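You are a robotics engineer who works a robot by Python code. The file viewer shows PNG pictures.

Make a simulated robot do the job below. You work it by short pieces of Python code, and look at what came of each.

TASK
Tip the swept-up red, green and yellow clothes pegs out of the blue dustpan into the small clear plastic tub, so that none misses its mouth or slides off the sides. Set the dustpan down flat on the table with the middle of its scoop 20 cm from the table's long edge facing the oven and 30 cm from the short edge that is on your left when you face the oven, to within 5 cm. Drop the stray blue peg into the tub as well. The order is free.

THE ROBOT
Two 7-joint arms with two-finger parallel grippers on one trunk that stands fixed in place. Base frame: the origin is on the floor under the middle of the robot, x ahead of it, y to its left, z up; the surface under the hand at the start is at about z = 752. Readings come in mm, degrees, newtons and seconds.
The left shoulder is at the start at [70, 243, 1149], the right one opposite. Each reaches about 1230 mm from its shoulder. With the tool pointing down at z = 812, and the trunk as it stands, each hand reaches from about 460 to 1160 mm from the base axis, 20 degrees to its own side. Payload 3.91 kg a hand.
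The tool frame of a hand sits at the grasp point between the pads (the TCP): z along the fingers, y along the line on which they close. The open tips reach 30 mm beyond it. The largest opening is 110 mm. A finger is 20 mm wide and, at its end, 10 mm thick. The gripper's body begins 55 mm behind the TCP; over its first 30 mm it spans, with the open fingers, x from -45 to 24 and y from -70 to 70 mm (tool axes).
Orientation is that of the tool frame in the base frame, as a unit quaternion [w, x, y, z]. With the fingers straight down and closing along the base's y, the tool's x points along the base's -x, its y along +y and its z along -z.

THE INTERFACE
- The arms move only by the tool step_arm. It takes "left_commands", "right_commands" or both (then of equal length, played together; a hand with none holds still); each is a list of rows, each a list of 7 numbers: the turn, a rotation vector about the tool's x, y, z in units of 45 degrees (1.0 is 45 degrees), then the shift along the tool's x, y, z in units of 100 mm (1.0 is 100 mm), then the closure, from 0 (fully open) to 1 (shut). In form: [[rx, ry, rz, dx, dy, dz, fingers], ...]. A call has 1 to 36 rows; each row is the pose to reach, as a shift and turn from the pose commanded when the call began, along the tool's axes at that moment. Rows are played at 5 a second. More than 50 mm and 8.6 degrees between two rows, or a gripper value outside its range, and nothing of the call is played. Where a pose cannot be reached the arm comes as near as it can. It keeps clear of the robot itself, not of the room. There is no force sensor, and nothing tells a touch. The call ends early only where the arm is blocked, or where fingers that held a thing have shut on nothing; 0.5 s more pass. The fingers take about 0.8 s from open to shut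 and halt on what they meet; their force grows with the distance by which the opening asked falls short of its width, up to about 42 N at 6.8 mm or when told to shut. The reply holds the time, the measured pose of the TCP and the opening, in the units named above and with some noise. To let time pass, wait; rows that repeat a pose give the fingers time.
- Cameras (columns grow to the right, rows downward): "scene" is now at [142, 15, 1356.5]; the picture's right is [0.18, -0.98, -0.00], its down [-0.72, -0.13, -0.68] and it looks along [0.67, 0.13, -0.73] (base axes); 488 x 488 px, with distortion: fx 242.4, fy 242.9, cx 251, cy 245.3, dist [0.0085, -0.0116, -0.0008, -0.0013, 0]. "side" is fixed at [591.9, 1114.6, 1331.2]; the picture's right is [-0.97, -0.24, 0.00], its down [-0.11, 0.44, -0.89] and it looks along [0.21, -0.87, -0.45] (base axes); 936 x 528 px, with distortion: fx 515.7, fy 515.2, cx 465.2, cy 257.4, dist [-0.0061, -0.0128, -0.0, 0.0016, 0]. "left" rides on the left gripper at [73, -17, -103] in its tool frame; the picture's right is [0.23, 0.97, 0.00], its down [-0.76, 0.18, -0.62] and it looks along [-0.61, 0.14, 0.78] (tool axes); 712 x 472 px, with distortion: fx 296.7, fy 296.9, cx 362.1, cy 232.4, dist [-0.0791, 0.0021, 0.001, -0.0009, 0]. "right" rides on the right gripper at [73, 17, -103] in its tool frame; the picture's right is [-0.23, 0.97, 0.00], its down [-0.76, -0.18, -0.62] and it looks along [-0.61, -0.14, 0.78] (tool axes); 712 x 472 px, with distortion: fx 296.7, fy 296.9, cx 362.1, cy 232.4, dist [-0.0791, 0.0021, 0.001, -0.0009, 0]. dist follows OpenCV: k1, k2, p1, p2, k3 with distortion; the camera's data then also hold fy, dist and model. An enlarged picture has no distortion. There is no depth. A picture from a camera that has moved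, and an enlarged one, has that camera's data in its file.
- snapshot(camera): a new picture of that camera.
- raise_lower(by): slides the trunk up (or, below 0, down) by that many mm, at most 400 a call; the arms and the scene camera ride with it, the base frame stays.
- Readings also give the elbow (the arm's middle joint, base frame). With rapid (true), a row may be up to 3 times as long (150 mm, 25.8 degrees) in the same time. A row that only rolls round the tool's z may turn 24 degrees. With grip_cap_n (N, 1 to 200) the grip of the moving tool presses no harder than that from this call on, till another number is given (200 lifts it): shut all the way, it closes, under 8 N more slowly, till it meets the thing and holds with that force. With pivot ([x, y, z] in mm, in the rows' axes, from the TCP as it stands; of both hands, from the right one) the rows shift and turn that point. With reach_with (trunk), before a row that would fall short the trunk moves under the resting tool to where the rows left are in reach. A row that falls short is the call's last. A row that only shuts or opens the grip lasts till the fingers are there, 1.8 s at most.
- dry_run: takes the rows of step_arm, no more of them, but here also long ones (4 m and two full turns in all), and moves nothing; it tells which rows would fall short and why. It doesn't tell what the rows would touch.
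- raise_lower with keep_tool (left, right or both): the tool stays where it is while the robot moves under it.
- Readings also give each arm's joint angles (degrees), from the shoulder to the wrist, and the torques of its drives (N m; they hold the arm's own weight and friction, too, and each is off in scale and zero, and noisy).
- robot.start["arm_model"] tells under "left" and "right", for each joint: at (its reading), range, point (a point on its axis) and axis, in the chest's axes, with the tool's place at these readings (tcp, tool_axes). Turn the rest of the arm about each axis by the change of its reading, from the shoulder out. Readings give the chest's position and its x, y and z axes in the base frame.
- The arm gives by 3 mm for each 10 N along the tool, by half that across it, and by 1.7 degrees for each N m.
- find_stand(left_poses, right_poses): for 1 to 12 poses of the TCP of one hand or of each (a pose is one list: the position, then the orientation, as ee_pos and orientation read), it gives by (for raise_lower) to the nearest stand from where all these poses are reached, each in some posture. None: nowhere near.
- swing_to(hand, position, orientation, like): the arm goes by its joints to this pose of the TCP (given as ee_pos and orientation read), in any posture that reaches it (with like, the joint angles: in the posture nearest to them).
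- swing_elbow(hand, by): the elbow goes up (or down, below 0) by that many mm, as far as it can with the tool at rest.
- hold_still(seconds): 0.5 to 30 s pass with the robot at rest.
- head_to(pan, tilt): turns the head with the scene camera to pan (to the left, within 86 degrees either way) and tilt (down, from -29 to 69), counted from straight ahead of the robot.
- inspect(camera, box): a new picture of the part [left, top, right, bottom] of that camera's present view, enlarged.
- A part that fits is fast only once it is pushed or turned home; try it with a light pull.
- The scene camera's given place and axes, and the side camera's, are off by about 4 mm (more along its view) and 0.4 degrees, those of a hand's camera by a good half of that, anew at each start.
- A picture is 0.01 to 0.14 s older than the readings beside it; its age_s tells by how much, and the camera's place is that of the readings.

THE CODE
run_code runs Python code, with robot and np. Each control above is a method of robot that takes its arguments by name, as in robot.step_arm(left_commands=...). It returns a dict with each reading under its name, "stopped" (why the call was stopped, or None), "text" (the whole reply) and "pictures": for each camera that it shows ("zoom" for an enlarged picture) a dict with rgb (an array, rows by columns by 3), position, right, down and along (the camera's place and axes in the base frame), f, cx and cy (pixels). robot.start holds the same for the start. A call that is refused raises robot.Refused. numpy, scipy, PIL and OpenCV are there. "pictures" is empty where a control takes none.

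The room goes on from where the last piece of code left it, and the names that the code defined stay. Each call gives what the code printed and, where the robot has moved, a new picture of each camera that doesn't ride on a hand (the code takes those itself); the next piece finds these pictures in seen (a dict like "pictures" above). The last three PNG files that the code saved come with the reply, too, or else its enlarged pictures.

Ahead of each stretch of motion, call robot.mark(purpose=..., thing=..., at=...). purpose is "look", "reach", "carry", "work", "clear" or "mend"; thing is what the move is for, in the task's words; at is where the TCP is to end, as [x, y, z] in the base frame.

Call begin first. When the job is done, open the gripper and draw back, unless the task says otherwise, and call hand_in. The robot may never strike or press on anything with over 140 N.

Request:
begin()

```text
The code runs in /workdir/runs/start0.
t: 0.0
left_ee_pos: [742.8, 353.3, 1206.2]
left_orientation: [-0.002, 0.0, 1.0, -0.001]
left_gripper_width: 110.1
left_joint angles: [93.4, 54.9, -66.2, 101.5, -82.6, 115.3, -131.4]
left_joint torques: [42.37, -7.51, 19.02, -1.42, -0.94, -0.56, 0.6]
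left_elbow: [405.3, 665.8, 1184.1]
right_ee_pos: [659.0, -295.6, 1197.6]
right_orientation: [-0.001, 0.0, 1.0, 0.001]
right_gripper_width: 109.9
right_joint angles: [91.3, 55.8, -62.6, 114.1, 102.7, -115.3, 61.3]
right_joint torques: [38.03, -0.47, 19.5, -3.29, 0.47, -0.09, -0.27]
right_elbow: [403.6, -668.5, 1171.7]
trunk travel left (down, up): [-594.0, 346.0]
chest position: [10.1, 0.8, 1147.7]
chest axes: [[1.0, -0.0002, -0.0091], [0.0002, 1.0, -0.0002], [0.0091, 0.0002, 1.0]]
head pan, tilt: [10.5, 46.5]
at 0 s; pictures: scene, side
```

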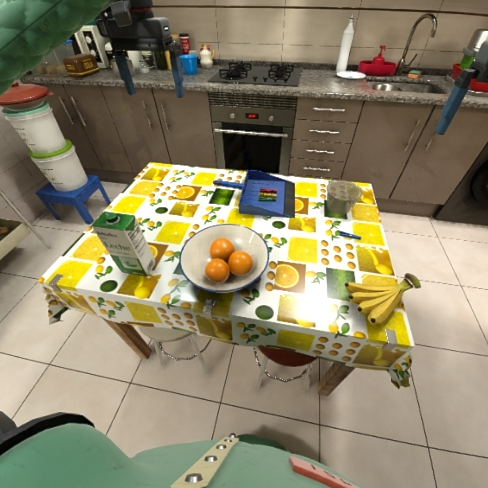

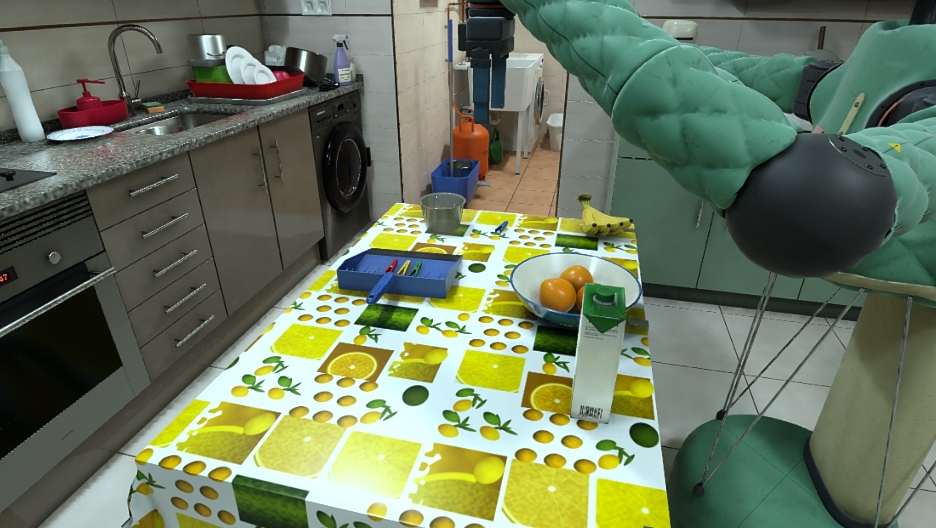

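```python
from PIL import Image
import cv2, json
print(robot.start.keys())
for k,p in robot.start['pictures'].items():
    print(k,{a:b for a,b in p.items() if a!='rgb'})
print(robot.start['arm_model'])
z1=robot.inspect(camera='scene',box=[200,150,320,240])
z2=robot.inspect(camera='scene',box=[300,160,400,260])
z3=robot.inspect(camera='side',box=[320,180,530,320])
for z in (z1,z2,z3):
    p=z['pictures']['zoom'];print(p['rgb'].shape,{a:b for a,b in p.items() if a!='rgb'})
```

```text
dict_keys(['stopped', 'text', 't', 'left_ee_pos', 'left_orientation', 'left_gripper_width', 'left_joint angles', 'left_joint torques', 'left_elbow', 'right_ee_pos', 'right_orientation', 'right_gripper_width', 'right_joint angles', 'right_joint torques', 'right_elbow', 'trunk travel left (down, up)', 'chest position', 'chest axes', 'head pan, tilt', 'pictures', 'arm_model'])
scene {'position': array([ 142. ,   15. , 1356.5]), 'right': array([ 0.1826, -0.9832, -0.0015]), 'down': array([-0.7195, -0.1326, -0.6817]), 'along': array([ 0.67  ,  0.1256, -0.7316]), 'f': 242.4, 'cx': 251.0, 'cy': 245.3, 'fy': 242.9, 'dist': array([ 0.0085, -0.0116, -0.0008, -0.0013,  0.    ]), 'model': 'radial', 'age_s': 0.088}
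right {'position': array([ 585.8, -277.1, 1301.4]), 'right': array([ 0.227 ,  0.9739, -0.0011]), 'down': array([ 0.7612, -0.1766,  0.6241]), 'along': array([ 0.6076, -0.1425, -0.7814]), 'f': 296.7, 'cx': 362.1, 'cy': 232.4, 'fy': 296.9, 'dist': array([-0.0791,  0.0021,  0.001 , -0.0009,  0.    ]), 'model': 'radial', 'age_s': 0.106}
left {'position': array([ 670. ,  335.7, 1309.2]), 'right': array([-0.2264,  0.974 ,  0.003 ]), 'down': array([0.7627, 0.1753, 0.6225]), 'along': array([ 0.6058,  0.1432, -0.7827]), 'f': 296.7, 'cx': 362.1, 'cy': 232.4, 'fy': 296.9, 'dist': array([-0.0791,  0.0021,  0.001 , -0.0009,  0.    ]), 'model': 'radial', 'age_s': 0.097}
side {'position': array([ 591.9, 1114.6, 1331.2]), 'right': array([-0.9712, -0.2382,  0.    ]), 'down': array([-0.1067,  0.4351, -0.894 ]), 'along': array([ 0.213 , -0.8683, -0.448 ]), 'f': 515.7, 'cx': 465.2, 'cy': 257.4, 'fy': 515.2, 'dist': array([-0.0061, -0.0128, -0.    ,  0.0016,  0.    ]), 'model': 'radial', 'age_s': 0.104}
{'left': {'at': [93.44, 54.94, -66.18, 101.51, -82.56, 115.32, -131.4], 'range': [[-66.0, 170.0], [-23.0, 147.0], [-147.0, 147.0], [2.0, 144.0], [-164.0, 164.0], [-115.0, 115.0], [-172.0, 172.0]], 'point': [[59.5, 155.7, 1.3], [59.5, 242.3, 1.3], [152.5, 375.1, 7.8], [396.1, 665.5, 39.7], [516.6, 583.0, 114.4], [717.0, 352.7, 262.9], [717.9, 352.7, 207.9]], 'axis': [[0.0, -1.0, -0.0002], [-0.069, -0.0002, 0.9976], [-0.5731, -0.8185, -0.0398], [0.393, -0.2319, -0.8898], [-0.5902, 0.6784, -0.4375], [0.7501, 0.6612, 0.0134], [-0.0173, -0.0007, 0.9999]], 'slides': [False, False, False, False, False, False, False], 'tcp': [720.3, 352.8, 73.0], 'tool_axes': [[-0.9999, 0.0, -0.0173], [0.0, 1.0, 0.0007], [0.0173, 0.0007, -0.9999]]}, 'right': {'at': [91.27, 55.81, -62.6, 114.11, 102.7, -115.25, 61.26],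 'range': [[-66.0, 170.0], [-23.0, 147.0], [-147.0, 147.0], [2.0, 144.0], [-164.0, 164.0], [-115.0, 115.0], [-172.0, 172.0]], 'point': [[59.5, -156.1, 1.3], [59.5, -242.7, 1.3], [150.7, -376.9, 4.1], [390.0, -671.5, 28.6], [488.2, -565.2, 105.8], [633.3, -296.0, 253.0], [634.3, -296.0, 198.0]], 'axis': [[0.0, -1.0, -0.0002], [0.0312, 0.0002, -0.9995], [0.5617, -0.8271, 0.0174], [-0.4081, -0.2588, 0.8755], [0.4274, 0.7933, 0.4337], [0.8767, -0.4808, 0.0154], [0.0173, -0.0005, -0.9998]], 'slides': [False, False, False, False, False, False, False], 'tcp': [636.6, -296.1, 63.0], 'tool_axes': [[-0.9998, -0.0001, -0.0173], [-0.0001, 1.0, -0.0005], [0.0173, -0.0005, -0.9998]]}}
(488, 488, 3) {'position': array([ 142. ,   15. , 1356.5]), 'right': array([ 0.1826, -0.9832, -0.0015]), 'down': array([-0.7195, -0.1326, -0.6817]), 'along': array([ 0.67  ,  0.1256, -0.7316]), 'f': 986.3, 'cx': 207.1, 'cy': 447.8, 'age_s': 0.088}
(488, 488, 3) {'position': array([ 142. ,   15. , 1356.5]), 'right': array([ 0.1826, -0.9832, -0.0015]), 'down': array([-0.7195, -0.1326, -0.6817]), 'along': array([ 0.67  ,  0.1256, -0.7316]), 'f': 1181.6, 'cx': -239.0, 'cy': 415.0, 'age_s': 0.088}
(526, 936, 3) {'position': array([ 591.9, 1114.6, 1331.2]), 'right': array([-0.9712, -0.2382,  0.    ]), 'down': array([-0.1067,  0.4351, -0.894 ]), 'along': array([ 0.213 , -0.8683, -0.448 ]), 'f': 1930.9, 'cx': 619.1, 'cy': 290.5, 'age_s': 0.104}
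at 0 s; pictures: 002_zoom.png, 003_zoom.png, 004_zoom.png
```

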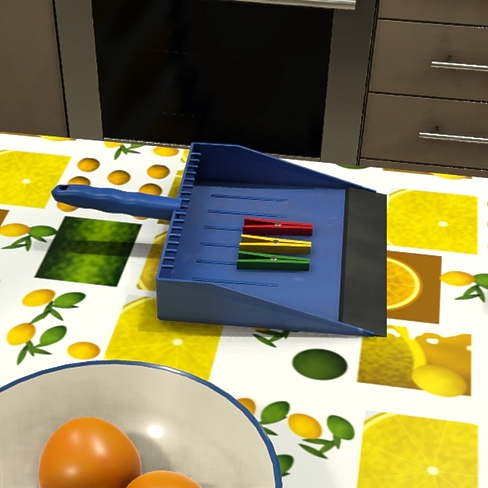

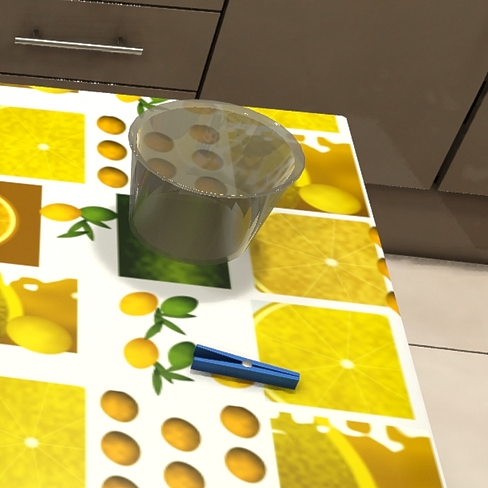

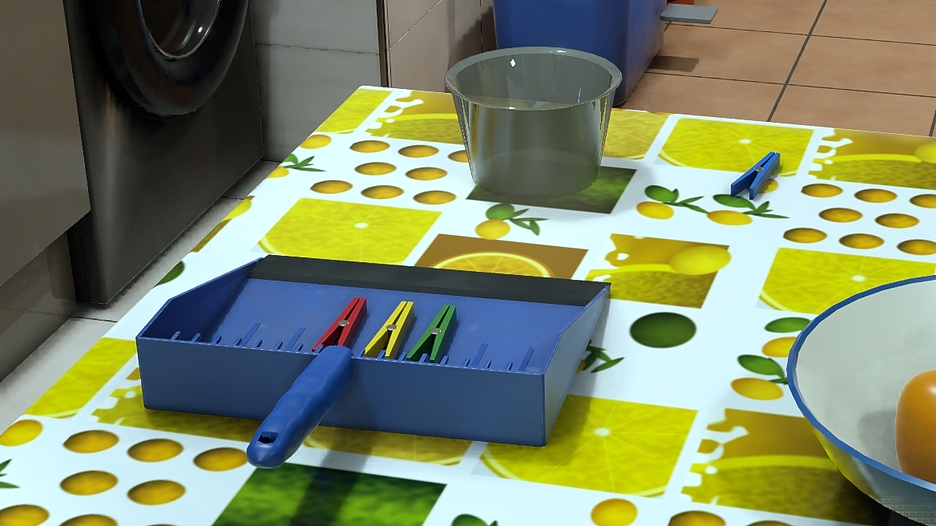

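```python
def save(p,name,scale=1):
    im=Image.fromarray(np.asarray(p['rgb']).astype(np.uint8))
    if scale!=1: im=im.resize((int(im.width*scale),int(im.height*scale)),Image.LANCZOS)
    im.save(name)
def ray(p,u,v):
    if 'dist' in p:
        K=np.array([[p['f'],0,p['cx']],[0,p.get('fy',p['f']),p['cy']],[0,0,1]])
        x,y=cv2.undistortPoints(np.array([[[u,v]]],float),K,np.array(p['dist'],float))[0,0]
    else:
        x=(u-p['cx'])/p['f'];y=(v-p['cy'])/p.get('fy',p['f'])
    d=x*np.array(p['right'])+y*np.array(p['down'])+np.array(p['along'])
    return np.array(p['position'],float),d/np.linalg.norm(d)
def onz(p,u,v,z=752):
    o,d=ray(p,u,v);return o+d*(z-o[2])/d[2]
def tri(*obs):
    A=np.zeros((3,3));b=np.zeros(3);rs=[]
    for p,u,v in obs:
        o,d=ray(p,u,v);M=np.eye(3)-np.outer(d,d);A+=M;b+=M@o;rs.append((o,M))
    X=np.linalg.solve(A,b)
    return X,[round(float(np.linalg.norm(M@(X-o))),1) for o,M in rs]
def proj(p,X):
    X=np.atleast_2d(np.array(X,float))-np.array(p['position'])
    c=np.stack([X@np.array(p['right']),X@np.array(p['down']),X@np.array(p['along'])],1)
    K=np.array([[p['f'],0,p['cx']],[0,p.get('fy',p['f']),p['cy']],[0,0,1]])
    uv,_=cv2.projectPoints(c,np.zeros(3),np.zeros(3),K,np.array(p.get('dist',np.zeros(5)),float))
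    return uv[:,0]
np.set_printoptions(precision=1,suppress=True)
L0=robot.snapshot(camera='left')['pictures']['left'];R0=robot.snapshot(camera='right')['pictures']['right']
save(L0,'L0.png',1.5);save(R0,'R0.png',1.5)
S=robot.start['pictures']['scene'];D=robot.start['pictures']['side']
Z1,Z2,Z3=[z['pictures']['zoom'] for z in (z1,z2,z3)]
save(S,'S.png',2.5)
```

```text
at 0 s; pictures: L0.png, R0.png, S.png
```

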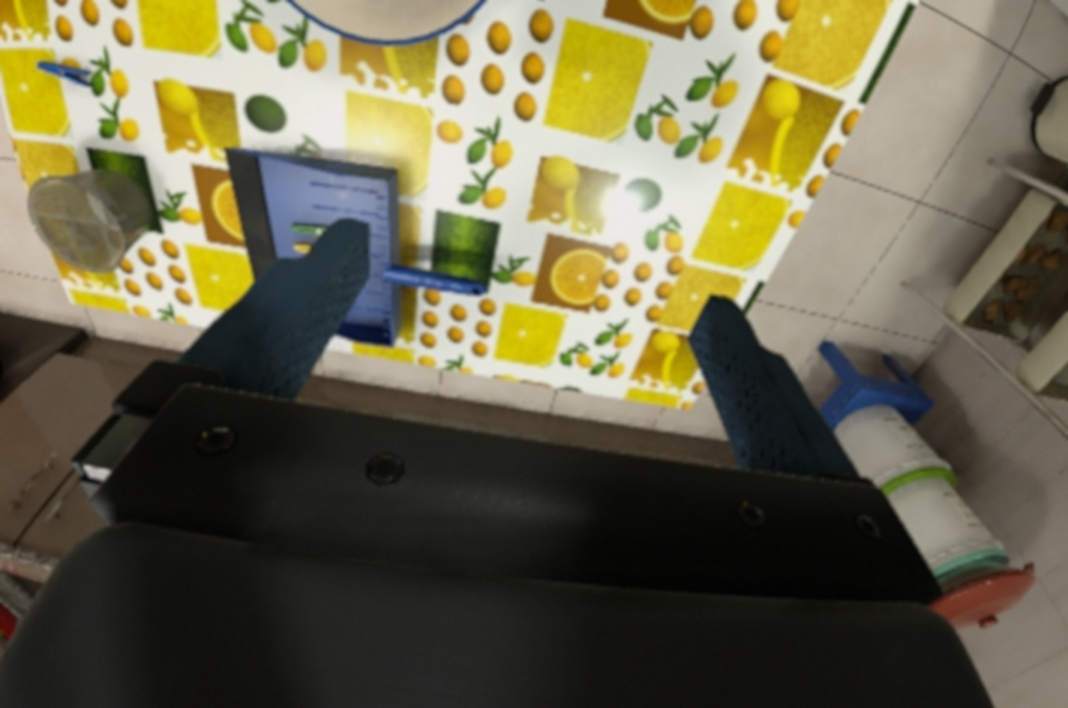

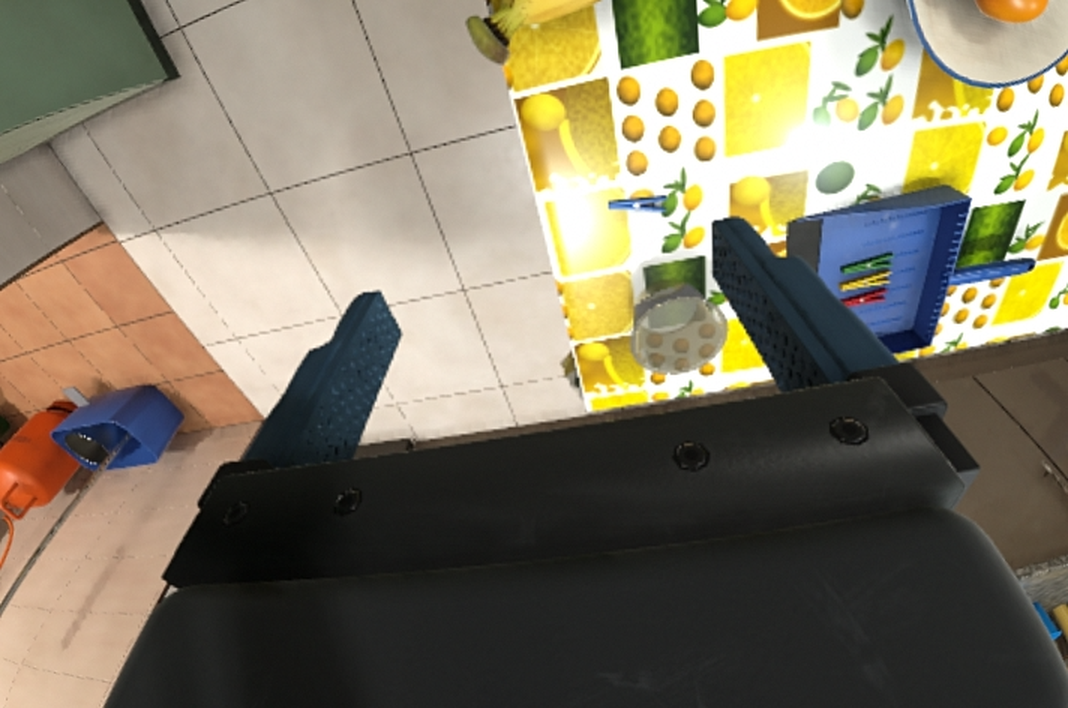

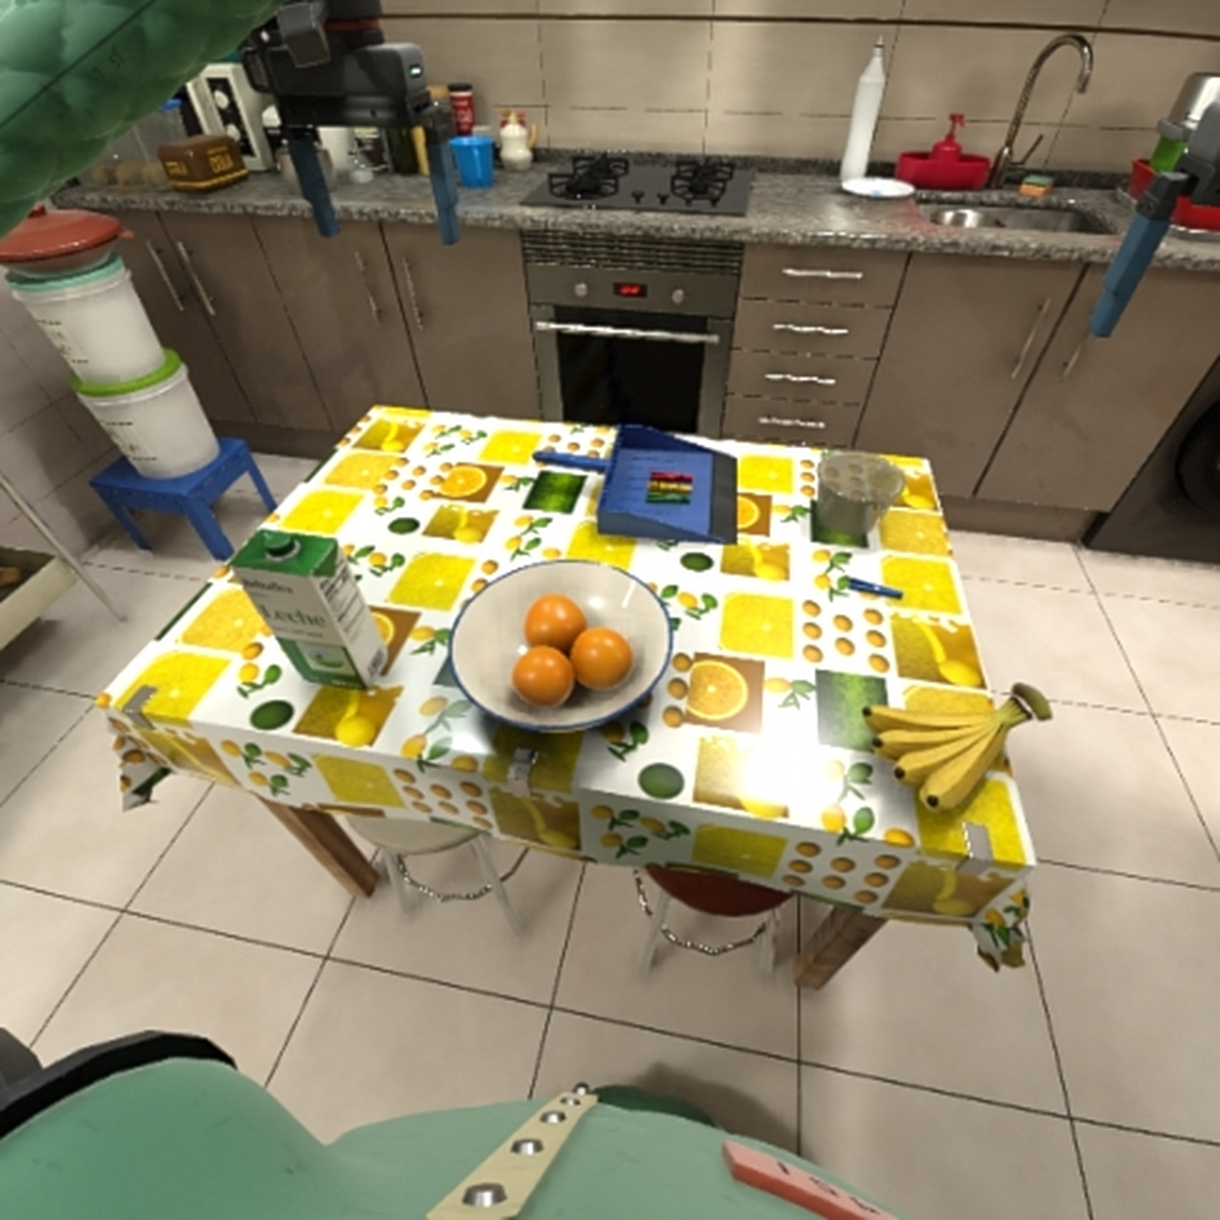

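```python
for n,uv in dict(FL=(375,406),FR=(929,459),NR=(1035,865),NL=(97,703)).items():
    print(n,onz(S,uv[0]/2.5-.3,uv[1]/2.5-.3))
print('side FR',onz(Z3,360,86),'FL',onz(D,135,459))
print('FL tri',tri((S,375/2.5-.3,406/2.5-.3),(D,135,459)))
print('FR tri',tri((Z2,345,116),(Z3,360,86)))
pts=dict(bnb=((158,319),(545,446)),bnt=((157,279),(545,375)),bft=((192,144),(137,338)),ln=((386,336),(610,284)),lf=((386,194),(268,255)),hole=((63,187),(268,437)),hs=((180,200),(339,349)),
 red=((277,225),(343,323)),yel=((275,243),(391,327)),grn=((273,260),(435,331)))
for n,(a,b) in pts.items(): print(n,tri((Z1,*a),(Z3,*b)))
print('blue spring',tri((Z2,247,364),(Z3,760,169)))
a=robot.inspect(camera='side',box=[330,240,470,315])['pictures']['zoom'];Z4=a
Z5=robot.inspect(camera='right',box=[390,100,510,260])['pictures']['zoom']
Z6=robot.inspect(camera='right',box=[510,110,700,240])['pictures']['zoom']
```

```text
FL [1160.3  718.6  752. ]
FR [1163.5 -340.6  752. ]
NR [ 436.6 -337.   752. ]
NL [436.5 717.9 752. ]
side FR [1173.2 -332.   752. ] FL [1170.   722.8  752. ]
FL tri (array([1169. ,  723. ,  749.7]), [2.5, 2.5])
FR tri (array([1177. , -343.9,  744.7]), [2.7, 2.7])
bnb (array([859.6, 196.2, 749.3]), [2.8, 2.8])
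bnt (array([859.4, 195.6, 796.4]), [2.1, 2.1])
bft (array([1103.6,  210.4,  795.8]), [3.2, 3.2])
ln (array([875.4, -20.7, 747.6]), [2.3, 2.3])
lf (array([1117.5,   -5.9,  748.3]), [2.5, 2.5])
hole (array([974.4, 317.6, 809.5]), [2.9, 2.9])
hs (array([982.6, 199.5, 800.6]), [0.8, 0.8])
red (array([1018.5,  103.1,  761.7]), [3.4, 3.4])
yel (array([987. , 100.8, 761.4]), [3.6, 3.6])
grn (array([958.4,  98.8, 761.1]), [3.7, 3.7])
blue spring (array([ 807.9, -219.3,  756.8]), [2.5, 2.5])
at 0 s; pictures: 007_zoom.png, 008_zoom.png, 009_zoom.png
```

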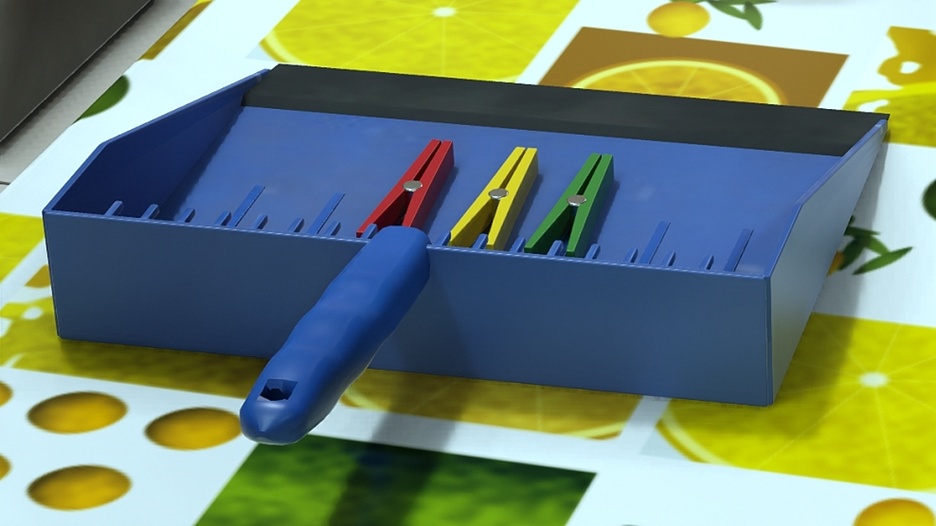

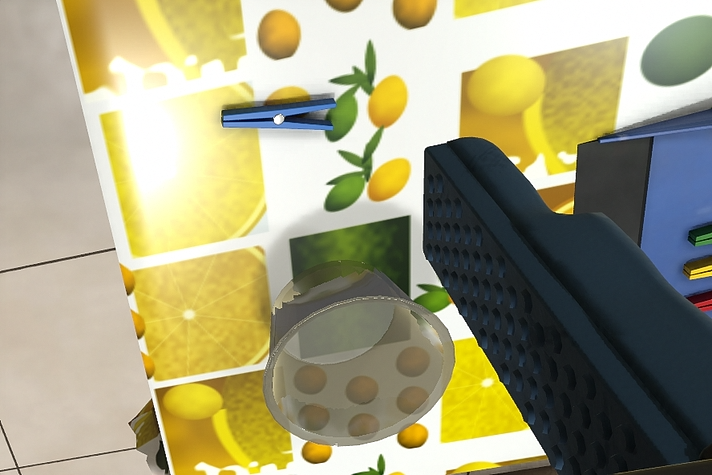

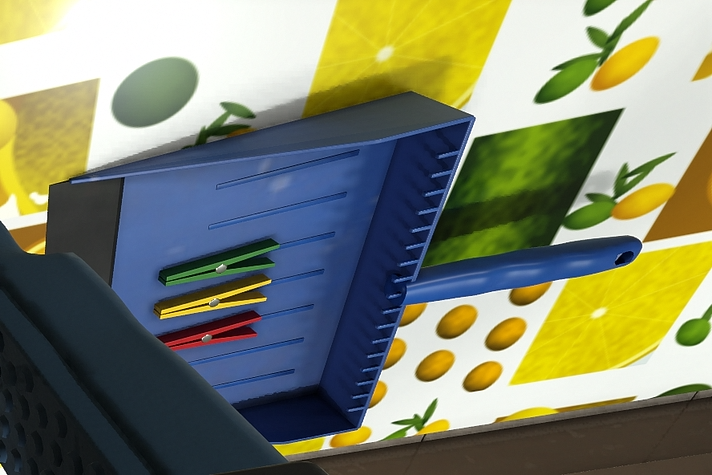

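```python
Z7=robot.inspect(camera='left',box=[140,80,340,240])['pictures']['zoom']
Z8=robot.inspect(camera='side',box=[400,180,520,248])['pictures']['zoom']
Z9=robot.inspect(camera='scene',box=[205,160,275,230])['pictures']['zoom']
save(Z7,'Z7.png',2);save(Z8,'Z8.png');save(Z9,'Z9.png',2)
```

```text
at 0 s; pictures: Z7.png, Z8.png, Z9.png
```

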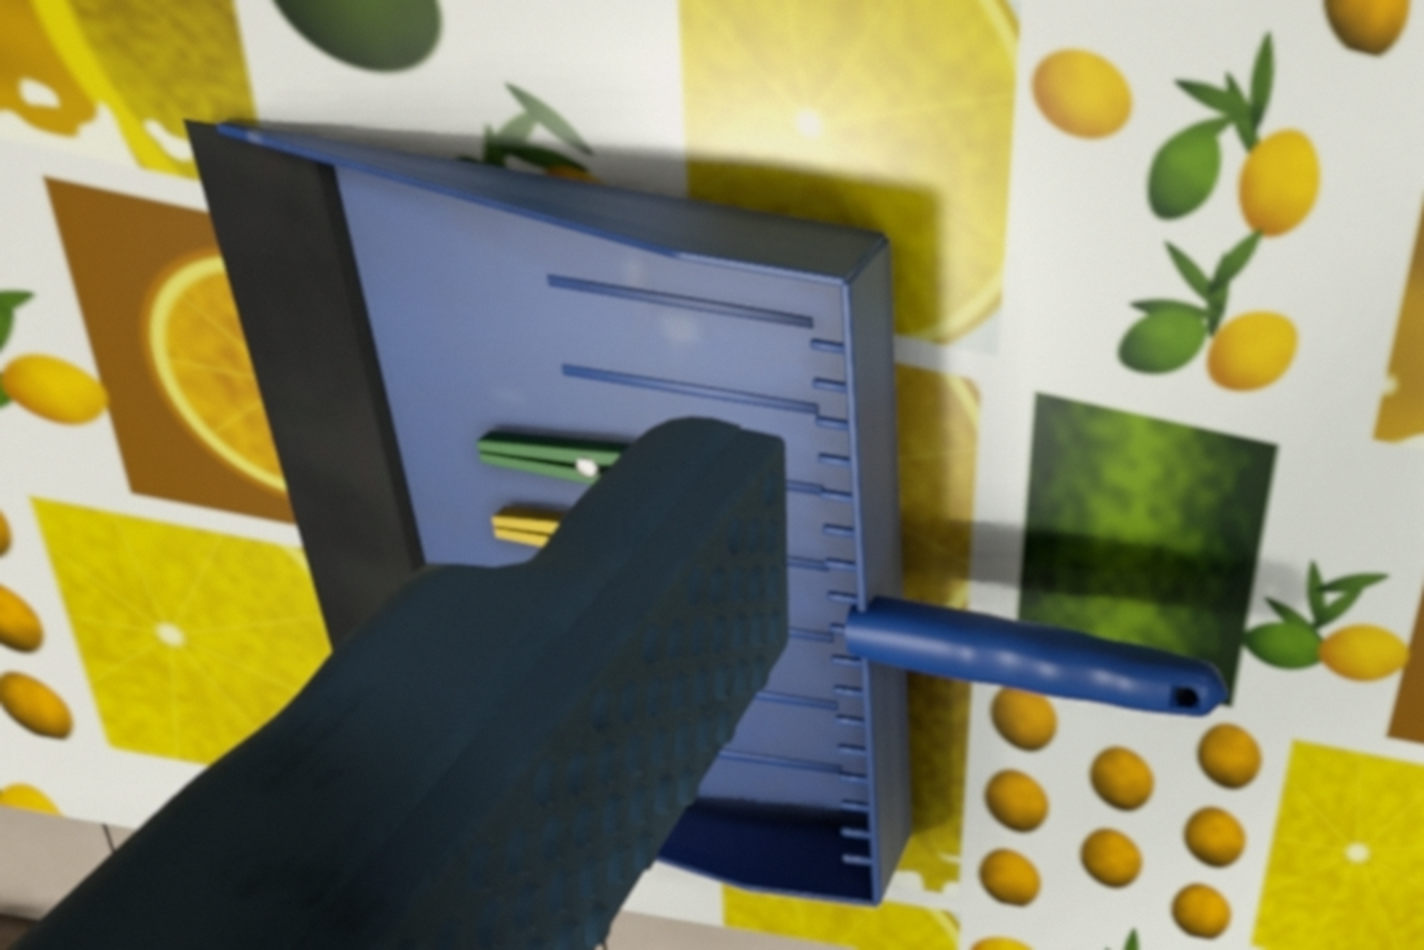

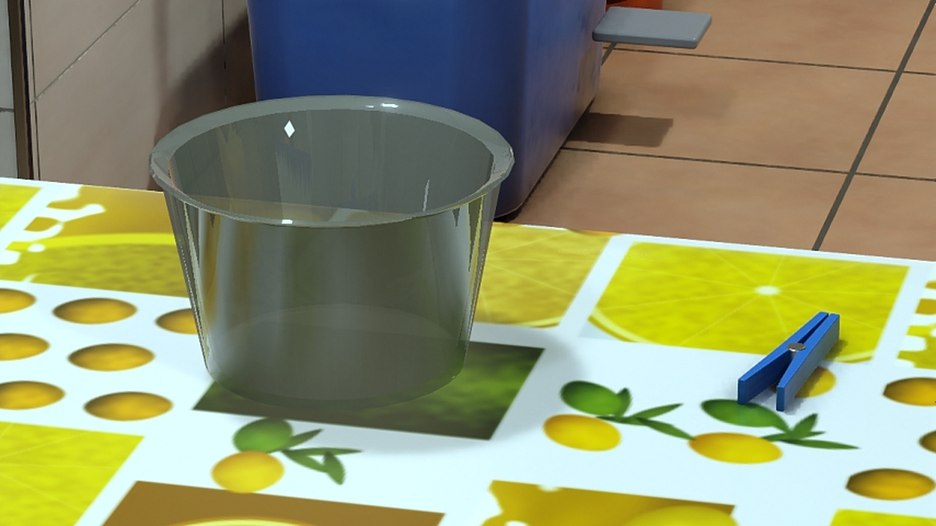

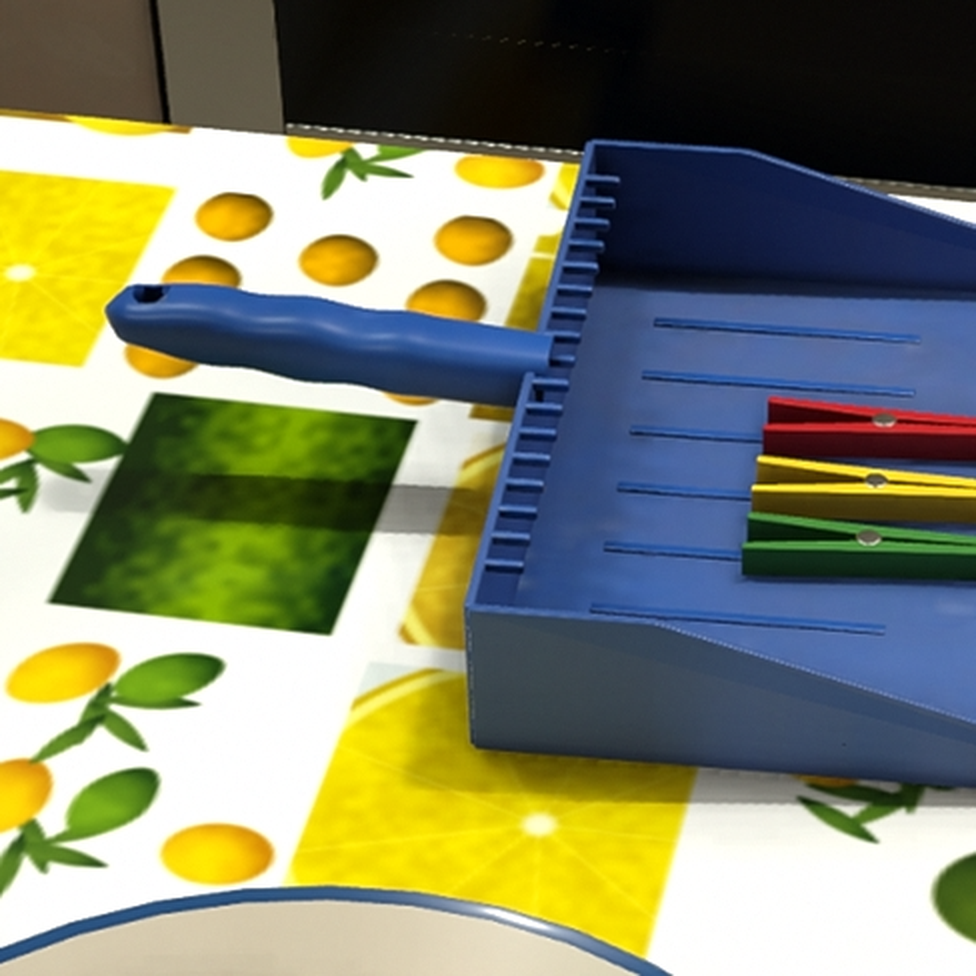

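```python
from scipy.optimize import least_squares
from scipy.spatial.transform import Rotation as Rot, Slerp
h=lambda u,v:(u/2-.25,v/2-.25)
obs={
'bnb':[('s',Z9,h(473,747)),('d',Z4,(773,405)),('r',Z6,(411,91)),('l',Z7,h(888,233))],
'bnt':[('s',Z9,h(466,609)),('d',Z4,(770,277)),('r',Z6,(474,118)),('l',Z7,h(849,281))],
'bft':[('s',Z9,h(590,141)),('d',Z4,(43,211)),('r',Z6,(360,427)),('l',Z7,h(880,905))],
'bfb':[('d',Z4,(58,337)),('l',Z7,h(912,836))],
'ln':[('s',Z1,(386,336)),('d',Z4,(888,115)),('r',Z6,(49,184)),('l',Z7,h(185,120))],
'lf':[('s',Z1,(386,194)),('d',Z4,(277,65))],
'hole':[('s',Z9,h(150,293)),('d',Z4,(279,389)),('r',Z6,(625,258)),('l',Z7,h(1186,696))],
'grn':[('s',Z9,h(869,538)),('d',Z4,(577,200)),('r',Z6,(221,268)),('l',Z7,h(587,467))],
'yel':[('s',Z9,h(877,480)),('d',Z4,(499,194)),('r',Z6,(215,303))],
'red':[('s',Z9,h(884,420)),('d',Z4,(413,186)),('r',Z6,(207,338))],
'blue':[('s',Z2,(247,364)),('d',Z8,(797,347)),('r',Z5,(279,119))],
'T_lemon':[('s',Z9,h(539,824)),('d',Z4,(873,380)),('r',Z6,(386,54)),('l',Z7,h(808,123))],
'T_g1':[('s',Z9,h(49,602)),('r',Z6,(624,109)),('l',Z7,h(1279,445))],
'T_g2':[('s',Z9,h(331,634)),('d',Z4,(596,473)),('l',Z7,h(1036,392))],
'T_lem2':[('s',Z9,h(20,272)),('r',Z6,(599,314)),('l',Z7,h(1357,852))],
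'T_lem3':[('s',Z2,(331,262)),('r',Z5,(190,314))],
'T_lem4':[('s',Z2,(347,364)),('d',Z8,(767,290))],
'T_g3':[('s',Z2,(231,289)),('d',Z8,(544,349)),('r',Z5,(290,239))],
'T_g4':[('s',Z2,(118,277)),('d',Z8,(490,439)),('r',Z5,(410,215))],
'T_lem5':[('s',Z2,(43,147)),('d',Z4,(443,12)),('l',Z7,h(171,634)),('r',Z5,(487,382))],
'T_FL':[('s',S,(375/2.5-.3,406/2.5-.3)),('d',D,(135,459))],
}
cams='sdrl';names=list(obs)
def adj(p,c):
    q=dict(p);R=Rot.from_rotvec(np.radians(c[3:])).as_matrix()
    q['position']=np.array(p['position'])+c[:3]
    for k in('right','down','along'):q[k]=R@np.array(p[k])
    return q
X0=np.array([tri(*[(p,*uv) for _,p,uv in obs[n]])[0] for n in names])
def res(x):
    C=x[:24].reshape(4,6);zt=x[24];X=x[25:].reshape(-1,3);r=[]
    for i,c in enumerate(cams):
        s=1 if c in 'sd' else .6
        r+=list(C[i,:3]/(3.5*s))+list(C[i,3:]/(.3*s))
    r.append((zt-752)/2)
    for n,P in zip(names,X):
        for c,p,uv in obs[n]:
            o,d=ray(adj(p,C[cams.index(c)]),*uv);r+=list(np.cross(d,P-o)/(0.7 if n!='T_FL' else 3))
        if n[:2]=='T_':r.append((P[2]-zt)/.3)
    return np.array(r)
sol=least_squares(res,np.r_[np.zeros(24),752,X0.ravel()],diff_step=None,x_scale=1.)
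C=dict(zip(cams,sol.x[:24].reshape(4,6)));P=dict(zip(names,sol.x[25:].reshape(-1,3)))
np.set_printoptions(precision=2,suppress=True)
print(sol.cost,C,sol.x[24])
for n in names:print(n,P[n],tri(*[(adj(p,C[c]),*uv) for c,p,uv in obs[n]])[1])
ZT=sol.x[24]
rim=[('d',Z8,[(150,160),(515,160),(330,95),(330,227),(200,207),(450,210),(220,110),(450,110)]),
('s',Z2,[(129,135),(305,160),(200,99),(230,198),(165,185),(270,117)]),
('r',Z5,[(263,385),(455,352),(370,296),(340,446),(430,410)])]
def rr(x):
    return [np.linalg.norm(onz(adj(p,C[c]),*uv,x[2])[:2]-x[:2])-x[3] for c,p,l in rim for uv in l]
s2=least_squares(rr,[1000,-200,830,65]);print(s2.x,s2.fun)
TUB=s2.x
bot=[('d',Z8,[(207,360),(464,360),(335,408)]),('s',Z2,[(129,220),(200,263)]),('r',Z5,[(340,260)])]
s3=least_squares(lambda x:[np.linalg.norm(onz(adj(p,C[c]),*uv,ZT)[:2]-x[:2])-x[2] for c,p,l in bot for uv in l],[1000,-200,50]);print(s3.x,s3.fun)
print('blue tip',tri((adj(Z2,C['s']),300,376),(adj(Z8,C['d']),829,313),(adj(Z5,C['r']),222,121)))
print('blue tailN',tri((adj(Z2,C['s']),192,359),(adj(Z8,C['d']),781,388),(adj(Z5,C['r']),335,106)))
print('blue tailF',tri((adj(Z2,C['s']),197,345),(adj(Z8,C['d']),741,380),(adj(Z5,C['r']),333,128)))
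for n,uv in dict(FL=(375,406),FR=(929,459),NR=(1035,865),NL=(97,703)).items():
    print(n,onz(adj(S,C['s']),uv[0]/2.5-.3,uv[1]/2.5-.3,ZT))
```

```text
17.14876483759125 {'s': array([ 7.9 ,  2.61, -3.11,  0.07, -0.28,  0.15]), 'd': array([ 1.61,  2.9 , -0.06, -0.02, -0.01, -0.05]), 'r': array([-2.01, -1.82,  1.87, -0.11, -0.08,  0.18]), 'l': array([-1.41, -0.16, -1.29,  0.02,  0.22, -0.07])} 752.5078184180761
bnb [861.54 200.17 752.93] [0.2, 0.3, 0.4, 0.3]
bnt [862.06 200.41 800.35] [0.3, 0.6, 0.9, 0.4]
bft [1104.68  215.25  800.99] [0.3, 0.4, 0.9, 0.5]
bfb [1104.8   216.47  754.44] [0.2, 0.2]
ln [876.17 -14.64 752.55] [0.8, 0.3, 1.1, 0.1]
lf [1117.89    0.68  753.43] [0.2, 0.2]
hole [976.49 320.35 812.73] [0.2, 0.1, 0.2, 0.1]
grn [959.71 103.88 766.44] [0.1, 0.0, 0.3, 0.2]
yel [988.25 105.82 766.74] [0.4, 0.4, 0.5]
red [1019.63  107.72  766.65] [0.0, 0.1, 0.1]
blue [ 809.47 -210.48  762.33] [0.3, 0.1, 0.2]
T_lemon [833.69 175.8  752.55] [0.2, 0.6, 0.5, 0.7]
T_g1 [904.36 336.73 752.5 ] [0.1, 0.1, 0.1]
T_g2 [904.31 251.74 752.53] [0.1, 0.1, 0.2]
T_lem2 [1073.37  399.42  752.52] [0.5, 0.2, 0.4]
T_lem3 [ 952.41 -290.4   752.53] [0.2, 0.2]
T_lem4 [ 834.02 -285.96  752.47] [0.1, 0.1]
T_g3 [ 904.25 -209.64  752.49] [0.3, 0.2, 0.3]
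T_g4 [ 903.77 -124.57  752.51] [0.6, 0.4, 0.4]
T_lem5 [1072.82  -62.34  752.47] [0.3, 0.4, 0.1, 0.3]
T_FL [1171.24  725.68  752.52] [0.4, 0.4]
[ 976.65 -182.15  830.9    66.78] [-1.34 -0.72  1.29  1.45 -0.83  0.82  0.59 -0.52 -1.73 -0.7   0.95 -0.76
  3.84  1.39 -1.06 -0.77 -1.52 -0.01 -0.35]
[ 977.41 -182.51   47.06] [-0.1   0.9  -1.23  1.03 -1.55  0.94]
blue tip (array([ 803.43, -246.39,  761.95]), [0.5, 0.3, 0.6])
blue tailN (array([ 809.09, -173.64,  761.25]), [0.8, 0.5, 0.7])
blue tailF (array([ 823.68, -176.67,  761.94]), [0.3, 0.2, 0.3])
FL [1173.28  727.36  752.51]
FR [1177.   -335.19  752.51]
NR [ 447.06 -331.37  752.51]
NL [444.95 720.57 752.51]
at 0 s; pictures: none, as the robot has not moved
```

```python
def q2R(q): return Rot.from_quat([q[1],q[2],q[3],q[0]])
def R2q(R): q=R.as_quat();return [float(q[3]),float(q[0]),float(q[1]),float(q[2])]
cmd={s:(np.array(robot.start[s+'_ee_pos'],float),q2R(robot.start[s+'_orientation'])) for s in('left','right')}
def rows_of(side,poses,base=None):
    p0,R0_=base or cmd[side];out=[]
    for p,R,g in poses:
        out.append([float(v) for v in np.r_[np.degrees((R0_.inv()*R).as_rotvec())/45,R0_.inv().apply(np.array(p)-p0)/100,g]])
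    return out
# pan frame: origin back wall bottom centre, x forward to lip, y left of that, z up
back=(P['bnb']+P['bfb']+P['bnt']+P['bft'])/4;back[2]=ZT
lip=(P['ln']+P['lf'])/2;lip[2]=ZT
fw=(lip-back);PL=np.linalg.norm(fw);fw/=PL
yaw0=np.degrees(np.arctan2(fw[1],fw[0]));print(back,lip,PL,yaw0)
Rp0=Rot.from_euler('z',yaw0,degrees=True)
for n in('grn','yel','red','hole','bnb','bfb','ln','lf'):print(n,Rp0.inv().apply(P[n]-back))
# handle silhouette -> axis and radius
def onplane(p,uv):
    o,d=ray(p,*uv);n=Rp0.apply([0,1,0]);return Rp0.inv().apply(o+d*((back-o)@n)/(d@n)-back),abs(d@n)
for c,p,prs in[('s',Z9,[(h(500,328),h(495,402)),(h(400,311),h(395,391)),(h(300,297),h(295,378)),(h(200,284),h(195,364))]),('l',Z7,[(h(900,600),h(893,665)),(h(1050,627),h(1043,690)),(h(1150,649),h(1143,708))]),('r',Z6,[((450,263),(455,297)),((540,248),(545,281))])]:
    for a,b in prs:
        A,k=onplane(adj(p,C[c]),a);B,_=onplane(adj(p,C[c]),b);print(c,(A+B)/2,'dia',abs(A[2]-B[2])*k)
def toolR(lean,flip):
    a=np.radians(lean);z=np.array([np.sin(a),0,-np.cos(a)]);x=np.array([np.cos(a),0,np.sin(a)])*(-1 if flip else 1)
    return Rot.from_matrix(np.stack([x,np.cross(z,x),z],1))
def pan_at_lip(lp,tilt,yaw):
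    R=Rot.from_euler('ZY',[yaw,tilt],degrees=True);return np.array(lp)-R.apply([PL,0,0]),R
for lean,flip in[(25,0),(30,1)]:
    Rg=toolR(lean,flip);g=np.array([-42,0,50.])
    T=lambda o,R,c=1:(o+R.apply(g),R*Rg,c)
    ps=[T(back+[0,0,100],Rp0,.4),T(back,Rp0,.4),T(back+[0,0,100],Rp0)]+[T(*pan_at_lip([977,-155,843],t,-90)) for t in(10,30,45,60,70,10)]+[T(*pan_at_lip([974,424-PL/2,ZT+z],0,-90)) for z in(90,0)]
    print(lean,flip,robot.dry_run(left_commands=rows_of('left',ps))['text'])
```

```text
[983.27 208.08 752.51] [997.03  -6.98 752.51] 215.49679871109248 -86.33862392265354
grn [102.48 -30.17  13.93]
yel [102.36  -1.56  14.23]
red [102.47  29.88  14.15]
hole [-112.48    0.4    60.22]
bnb [   0.12 -121.98    0.42]
bfb [ -0.61 121.82   1.93]
ln [ 215.42 -121.1     0.05]
lf [215.57 121.1    0.93]
s [-10.35  -0.    43.91] dia 21.08093646393132
s [-39.96  -0.    46.36] dia 22.69528212631604
s [-69.62  -0.    48.66] dia 22.86440966103026
s [-99.33  -0.    50.97] dia 22.449753895154146
l [-9.37 -0.   44.57] dia 21.475771693926898
l [-62.06  -0.    48.02] dia 21.28660586743715
l [-97.71   0.    52.17] dia 20.155122206367768
r [-26.91  -0.    44.96] dia 18.124608233181178
r [-75.27  -0.    49.37] dia 16.614477480024206
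25 0 every row is in reach
30 1 left hand would fall short: row 1, 2, 3, 4, 5, 6, 7, 8, 9, 10, 11 (row 1: joint 7 at its end (1 is at the shoulder); short by 235.0 mm and 53.0 degrees; another posture of the arm reaches the last pose; with reach_with the robot looks for a place from which the rows are in reach)
at 0 s; pictures: scene, side
```

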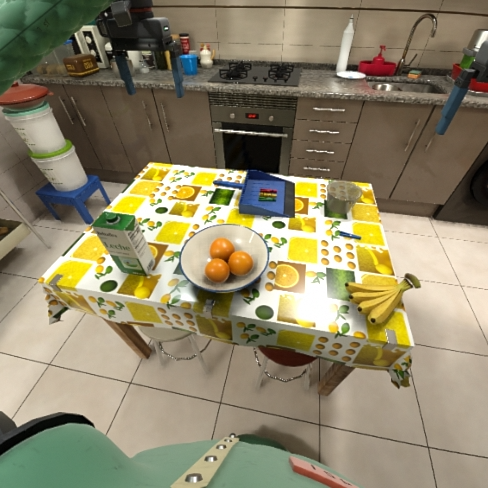

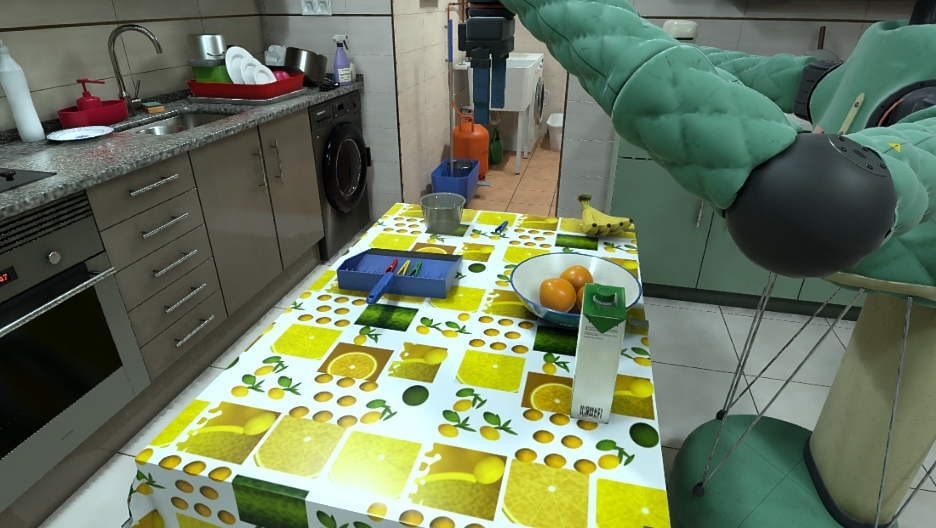

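```python
Sa=adj(S,C['s']);Da=adj(D,C['d'])
print('cap',tri((Sa,279/2.5,541/2.5),(Da,605,291)))
AM=robot.start['arm_model'];chp=np.array(robot.start['chest position']);chR=np.array(robot.start['chest axes']).T
def fk(side,q):
    m=AM[side];R=np.eye(3);t=np.zeros(3);pts=[]
    for i in range(7):
        a=np.array(m['axis'][i]);a=a/np.linalg.norm(a);p=np.array(m['point'][i]);pts.append(R@p+t)
        Ri=Rot.from_rotvec(a*np.radians(q[i]-m['at'][i])).as_matrix()
        t=R@(p-Ri@p)+t;R=R@Ri
    return chp+chR@(R@np.array(m['tcp'])+t),Rot.from_matrix(chR@R@np.array(m['tool_axes']).T),np.array([chp+chR@p for p in pts])
def ik(side,q,p,R):
    q=np.array(q,float)
    for it in range(8):
        p0,R0_,_=fk(side,q);e=np.r_[(p-p0)/1000,(R*R0_.inv()).as_rotvec()];J=np.zeros((6,7))
        for i in range(7):
            d=q.copy();d[i]+=.01;p1,R1,_=fk(side,d);J[:,i]=np.r_[(p1-p0)/1000,(R1*R0_.inv()).as_rotvec()]/.01
        q+=np.linalg.pinv(J)@e
        if np.linalg.norm(e)<1e-4:break
    return q
def lin(a,b,n,ease=False):
    sl=Slerp([0,1],Rot.concatenate([a[1],b[1]]));out=[]
    for i in range(1,n+1):
        s=i/n
        if ease:s=s*s*(3-2*s)
        out.append((a[0]+(b[0]-a[0])*s,sl(s),a[2]+(b[2]-a[2])*s))
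    return out
print(fk('left',AM['left']['at'])[0])
Rg=toolR(25,0);g=np.array([-36,0,49.])
T=lambda o,R,c=1:(o+R.apply(g),R*Rg,c)
ps=[T(back+[0,0,100],Rp0,.4),T(back,Rp0,.4),T(back+[0,0,100],Rp0)]+[T(*pan_at_lip([977,-155,843],t,-90)) for t in(10,30,45,60,10)]+[T(*pan_at_lip([974,424-PL/2,ZT+z],0,-90)) for z in(90,0)]
q=AM['left']['at'];a=(*cmd['left'],0)
for b in ps:
    for x in lin(a,b,6):q=ik('left',q,x[0],x[1])
    a=b;pt=fk('left',q)[2];print(b[0].round(),q.round(),'elbow',pt[3].round(),'wrist',pt[5].round())
```

```text
cap (array([550.28, 450.82, 957.7 ]), [0.8, 0.8])
[ 731.13  353.47 1214.07]
[981. 244. 902.] [ 75.  35. -70.  66. -84.  82. -59.] elbow [ 519.  527. 1042.] wrist [ 976.  324. 1074.]
[981. 244. 802.] [ 70.  34. -71.  63. -86.  76. -63.] elbow [514. 515. 998.] wrist [976. 324. 974.]
[981. 244. 902.] [ 75.  35. -70.  66. -84.  82. -59.] elbow [ 519.  527. 1042.] wrist [ 976.  324. 1074.]
[977.  84. 935.] [ 81.  24. -76.  66. -91.  86. -49.] elbow [ 574.  427. 1076.] wrist [ 977.  133. 1118.]
[ 977.   38. 1011.] [ 90.  15. -84.  61. -97.  99. -45.] elbow [ 601.  349. 1153.] wrist [ 977.   22. 1200.]
[ 977.  -12. 1055.] [  95.    6.  -90.   52. -101.  108.  -46.] elbow [ 609.  261. 1198.] wrist [ 977.  -77. 1234.]
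[ 977.  -72. 1085.] [  98.   -6.  -97.   39. -106.  115.  -51.] elbow [ 598.  146. 1220.] wrist [ 977. -181. 1241.]
[977.  84. 935.] [ 81.  24. -76.  66. -91.  86. -49.] elbow [ 574.  428. 1076.] wrist [ 977.  133. 1118.]
[974. 568. 892.] [ 77.  44. -69.  43. -80.  92. -92.] elbow [ 477.  592. 1066.] wrist [ 974.  648. 1064.]
[974. 568. 802.] [ 72.  41. -69.  39. -80.  87. -96.] elbow [ 482.  574. 1029.] wrist [974. 648. 974.]
at 0 s; pictures: none, as the robot has not moved
```

```python
grasp=T(back,Rp0,.5)
robot.mark(purpose='reach',thing='blue dustpan',at=[float(v) for v in grasp[0]])
r=robot.raise_lower(by=160,keep_tool='both');print(r['text'])
chp=np.array(r['chest position']);chR=np.array(r['chest axes']).T
cmd={s:(np.array(r[s+'_ee_pos'],float),q2R(r[s+'_orientation'])) for s in('left','right')}
pre=(grasp[0]-grasp[1].apply([0,0,80]),grasp[1],.5)
ps=[pre,grasp,T(back+[0,0,100],Rp0)]+[T(*pan_at_lip([977,-155,843],t,-90)) for t in(10,30,45,60,70,10)]+[T(np.array([974,424,ZT+z])-Rot.from_euler('z',-72,degrees=True).apply([PL/2,0,0]),Rot.from_euler('z',-72,degrees=True)) for z in(90,0)]
dr=robot.dry_run(left_commands=rows_of('left',ps))['text'];print(dr)
def go(side,poses,**kw):
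    r=robot.step_arm(**{side+'_commands':rows_of(side,poses)},**kw)
    cmd[side]=(np.array(poses[-1][0],float),poses[-1][1])
    m=np.array(r[side+'_ee_pos']);Rm=q2R(r[side+'_orientation'])
    print('t',r['t'],'stopped',r['stopped'],'pos',m,'err',m-cmd[side][0],'rot err',np.degrees((Rm*cmd[side][1].inv()).as_rotvec()),'w',r[side+'_gripper_width'],'elbow',r[side+'_elbow'],'q',r[side+'_joint angles'],'tq',r[side+'_joint torques'])
    return r
if 'every row' in dr and not r['stopped']:
    r=go('left',lin((*cmd['left'],0),pre,19,ease=True))
    L1=robot.snapshot(camera='left')['pictures']['left'];save(L1,'L1.png',1.5)
```

```text
t: 3.1
left_ee_pos: [743.5, 353.3, 1206.8]
left_orientation: [-0.002, 0.0, 1.0, -0.001]
left_gripper_width: 110.1
left_joint angles: [82.9, 58.9, -70.4, 107.4, -89.8, 103.8, -132.2]
left_joint torques: [39.59, -1.89, 20.74, 0.87, -0.85, -0.53, 0.63]
left_elbow: [381.6, 684.3, 1283.3]
right_ee_pos: [659.0, -295.7, 1197.6]
right_orientation: [-0.001, 0.0, 1.0, 0.0]
right_gripper_width: 109.9
right_joint angles: [80.1, 59.9, -67.8, 120.0, 92.1, -104.1, 59.3]
right_joint torques: [36.12, 4.28, 20.8, -0.51, 0.54, -0.24, -0.42]
right_elbow: [370.1, -693.2, 1268.7]
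trunk travel left (down, up): [-754.0, 186.0]
chest position: [11.7, 0.6, 1305.4]
chest axes: [[1.0, 0.0, -0.0089], [0.0, 1.0, -0.0002], [0.0089, 0.0002, 1.0]]
head pan, tilt: [10.5, 46.5]
every row is in reach
t 7.9 stopped None pos [977.3 278.4 876.2] err [-1.51  0.66  2.19] rot err [ 0.33 -0.06 -0.24] w 56.8 elbow [493.4, 526.2, 1121.0] q [64.6, 35.1, -69.9, 61.2, -87.7, 73.2, -67.7] tq [54.37, 2.04, 17.57, 5.38, -0.47, -0.57, 0.4]
at 8 s; pictures: scene, side, L1.png
```

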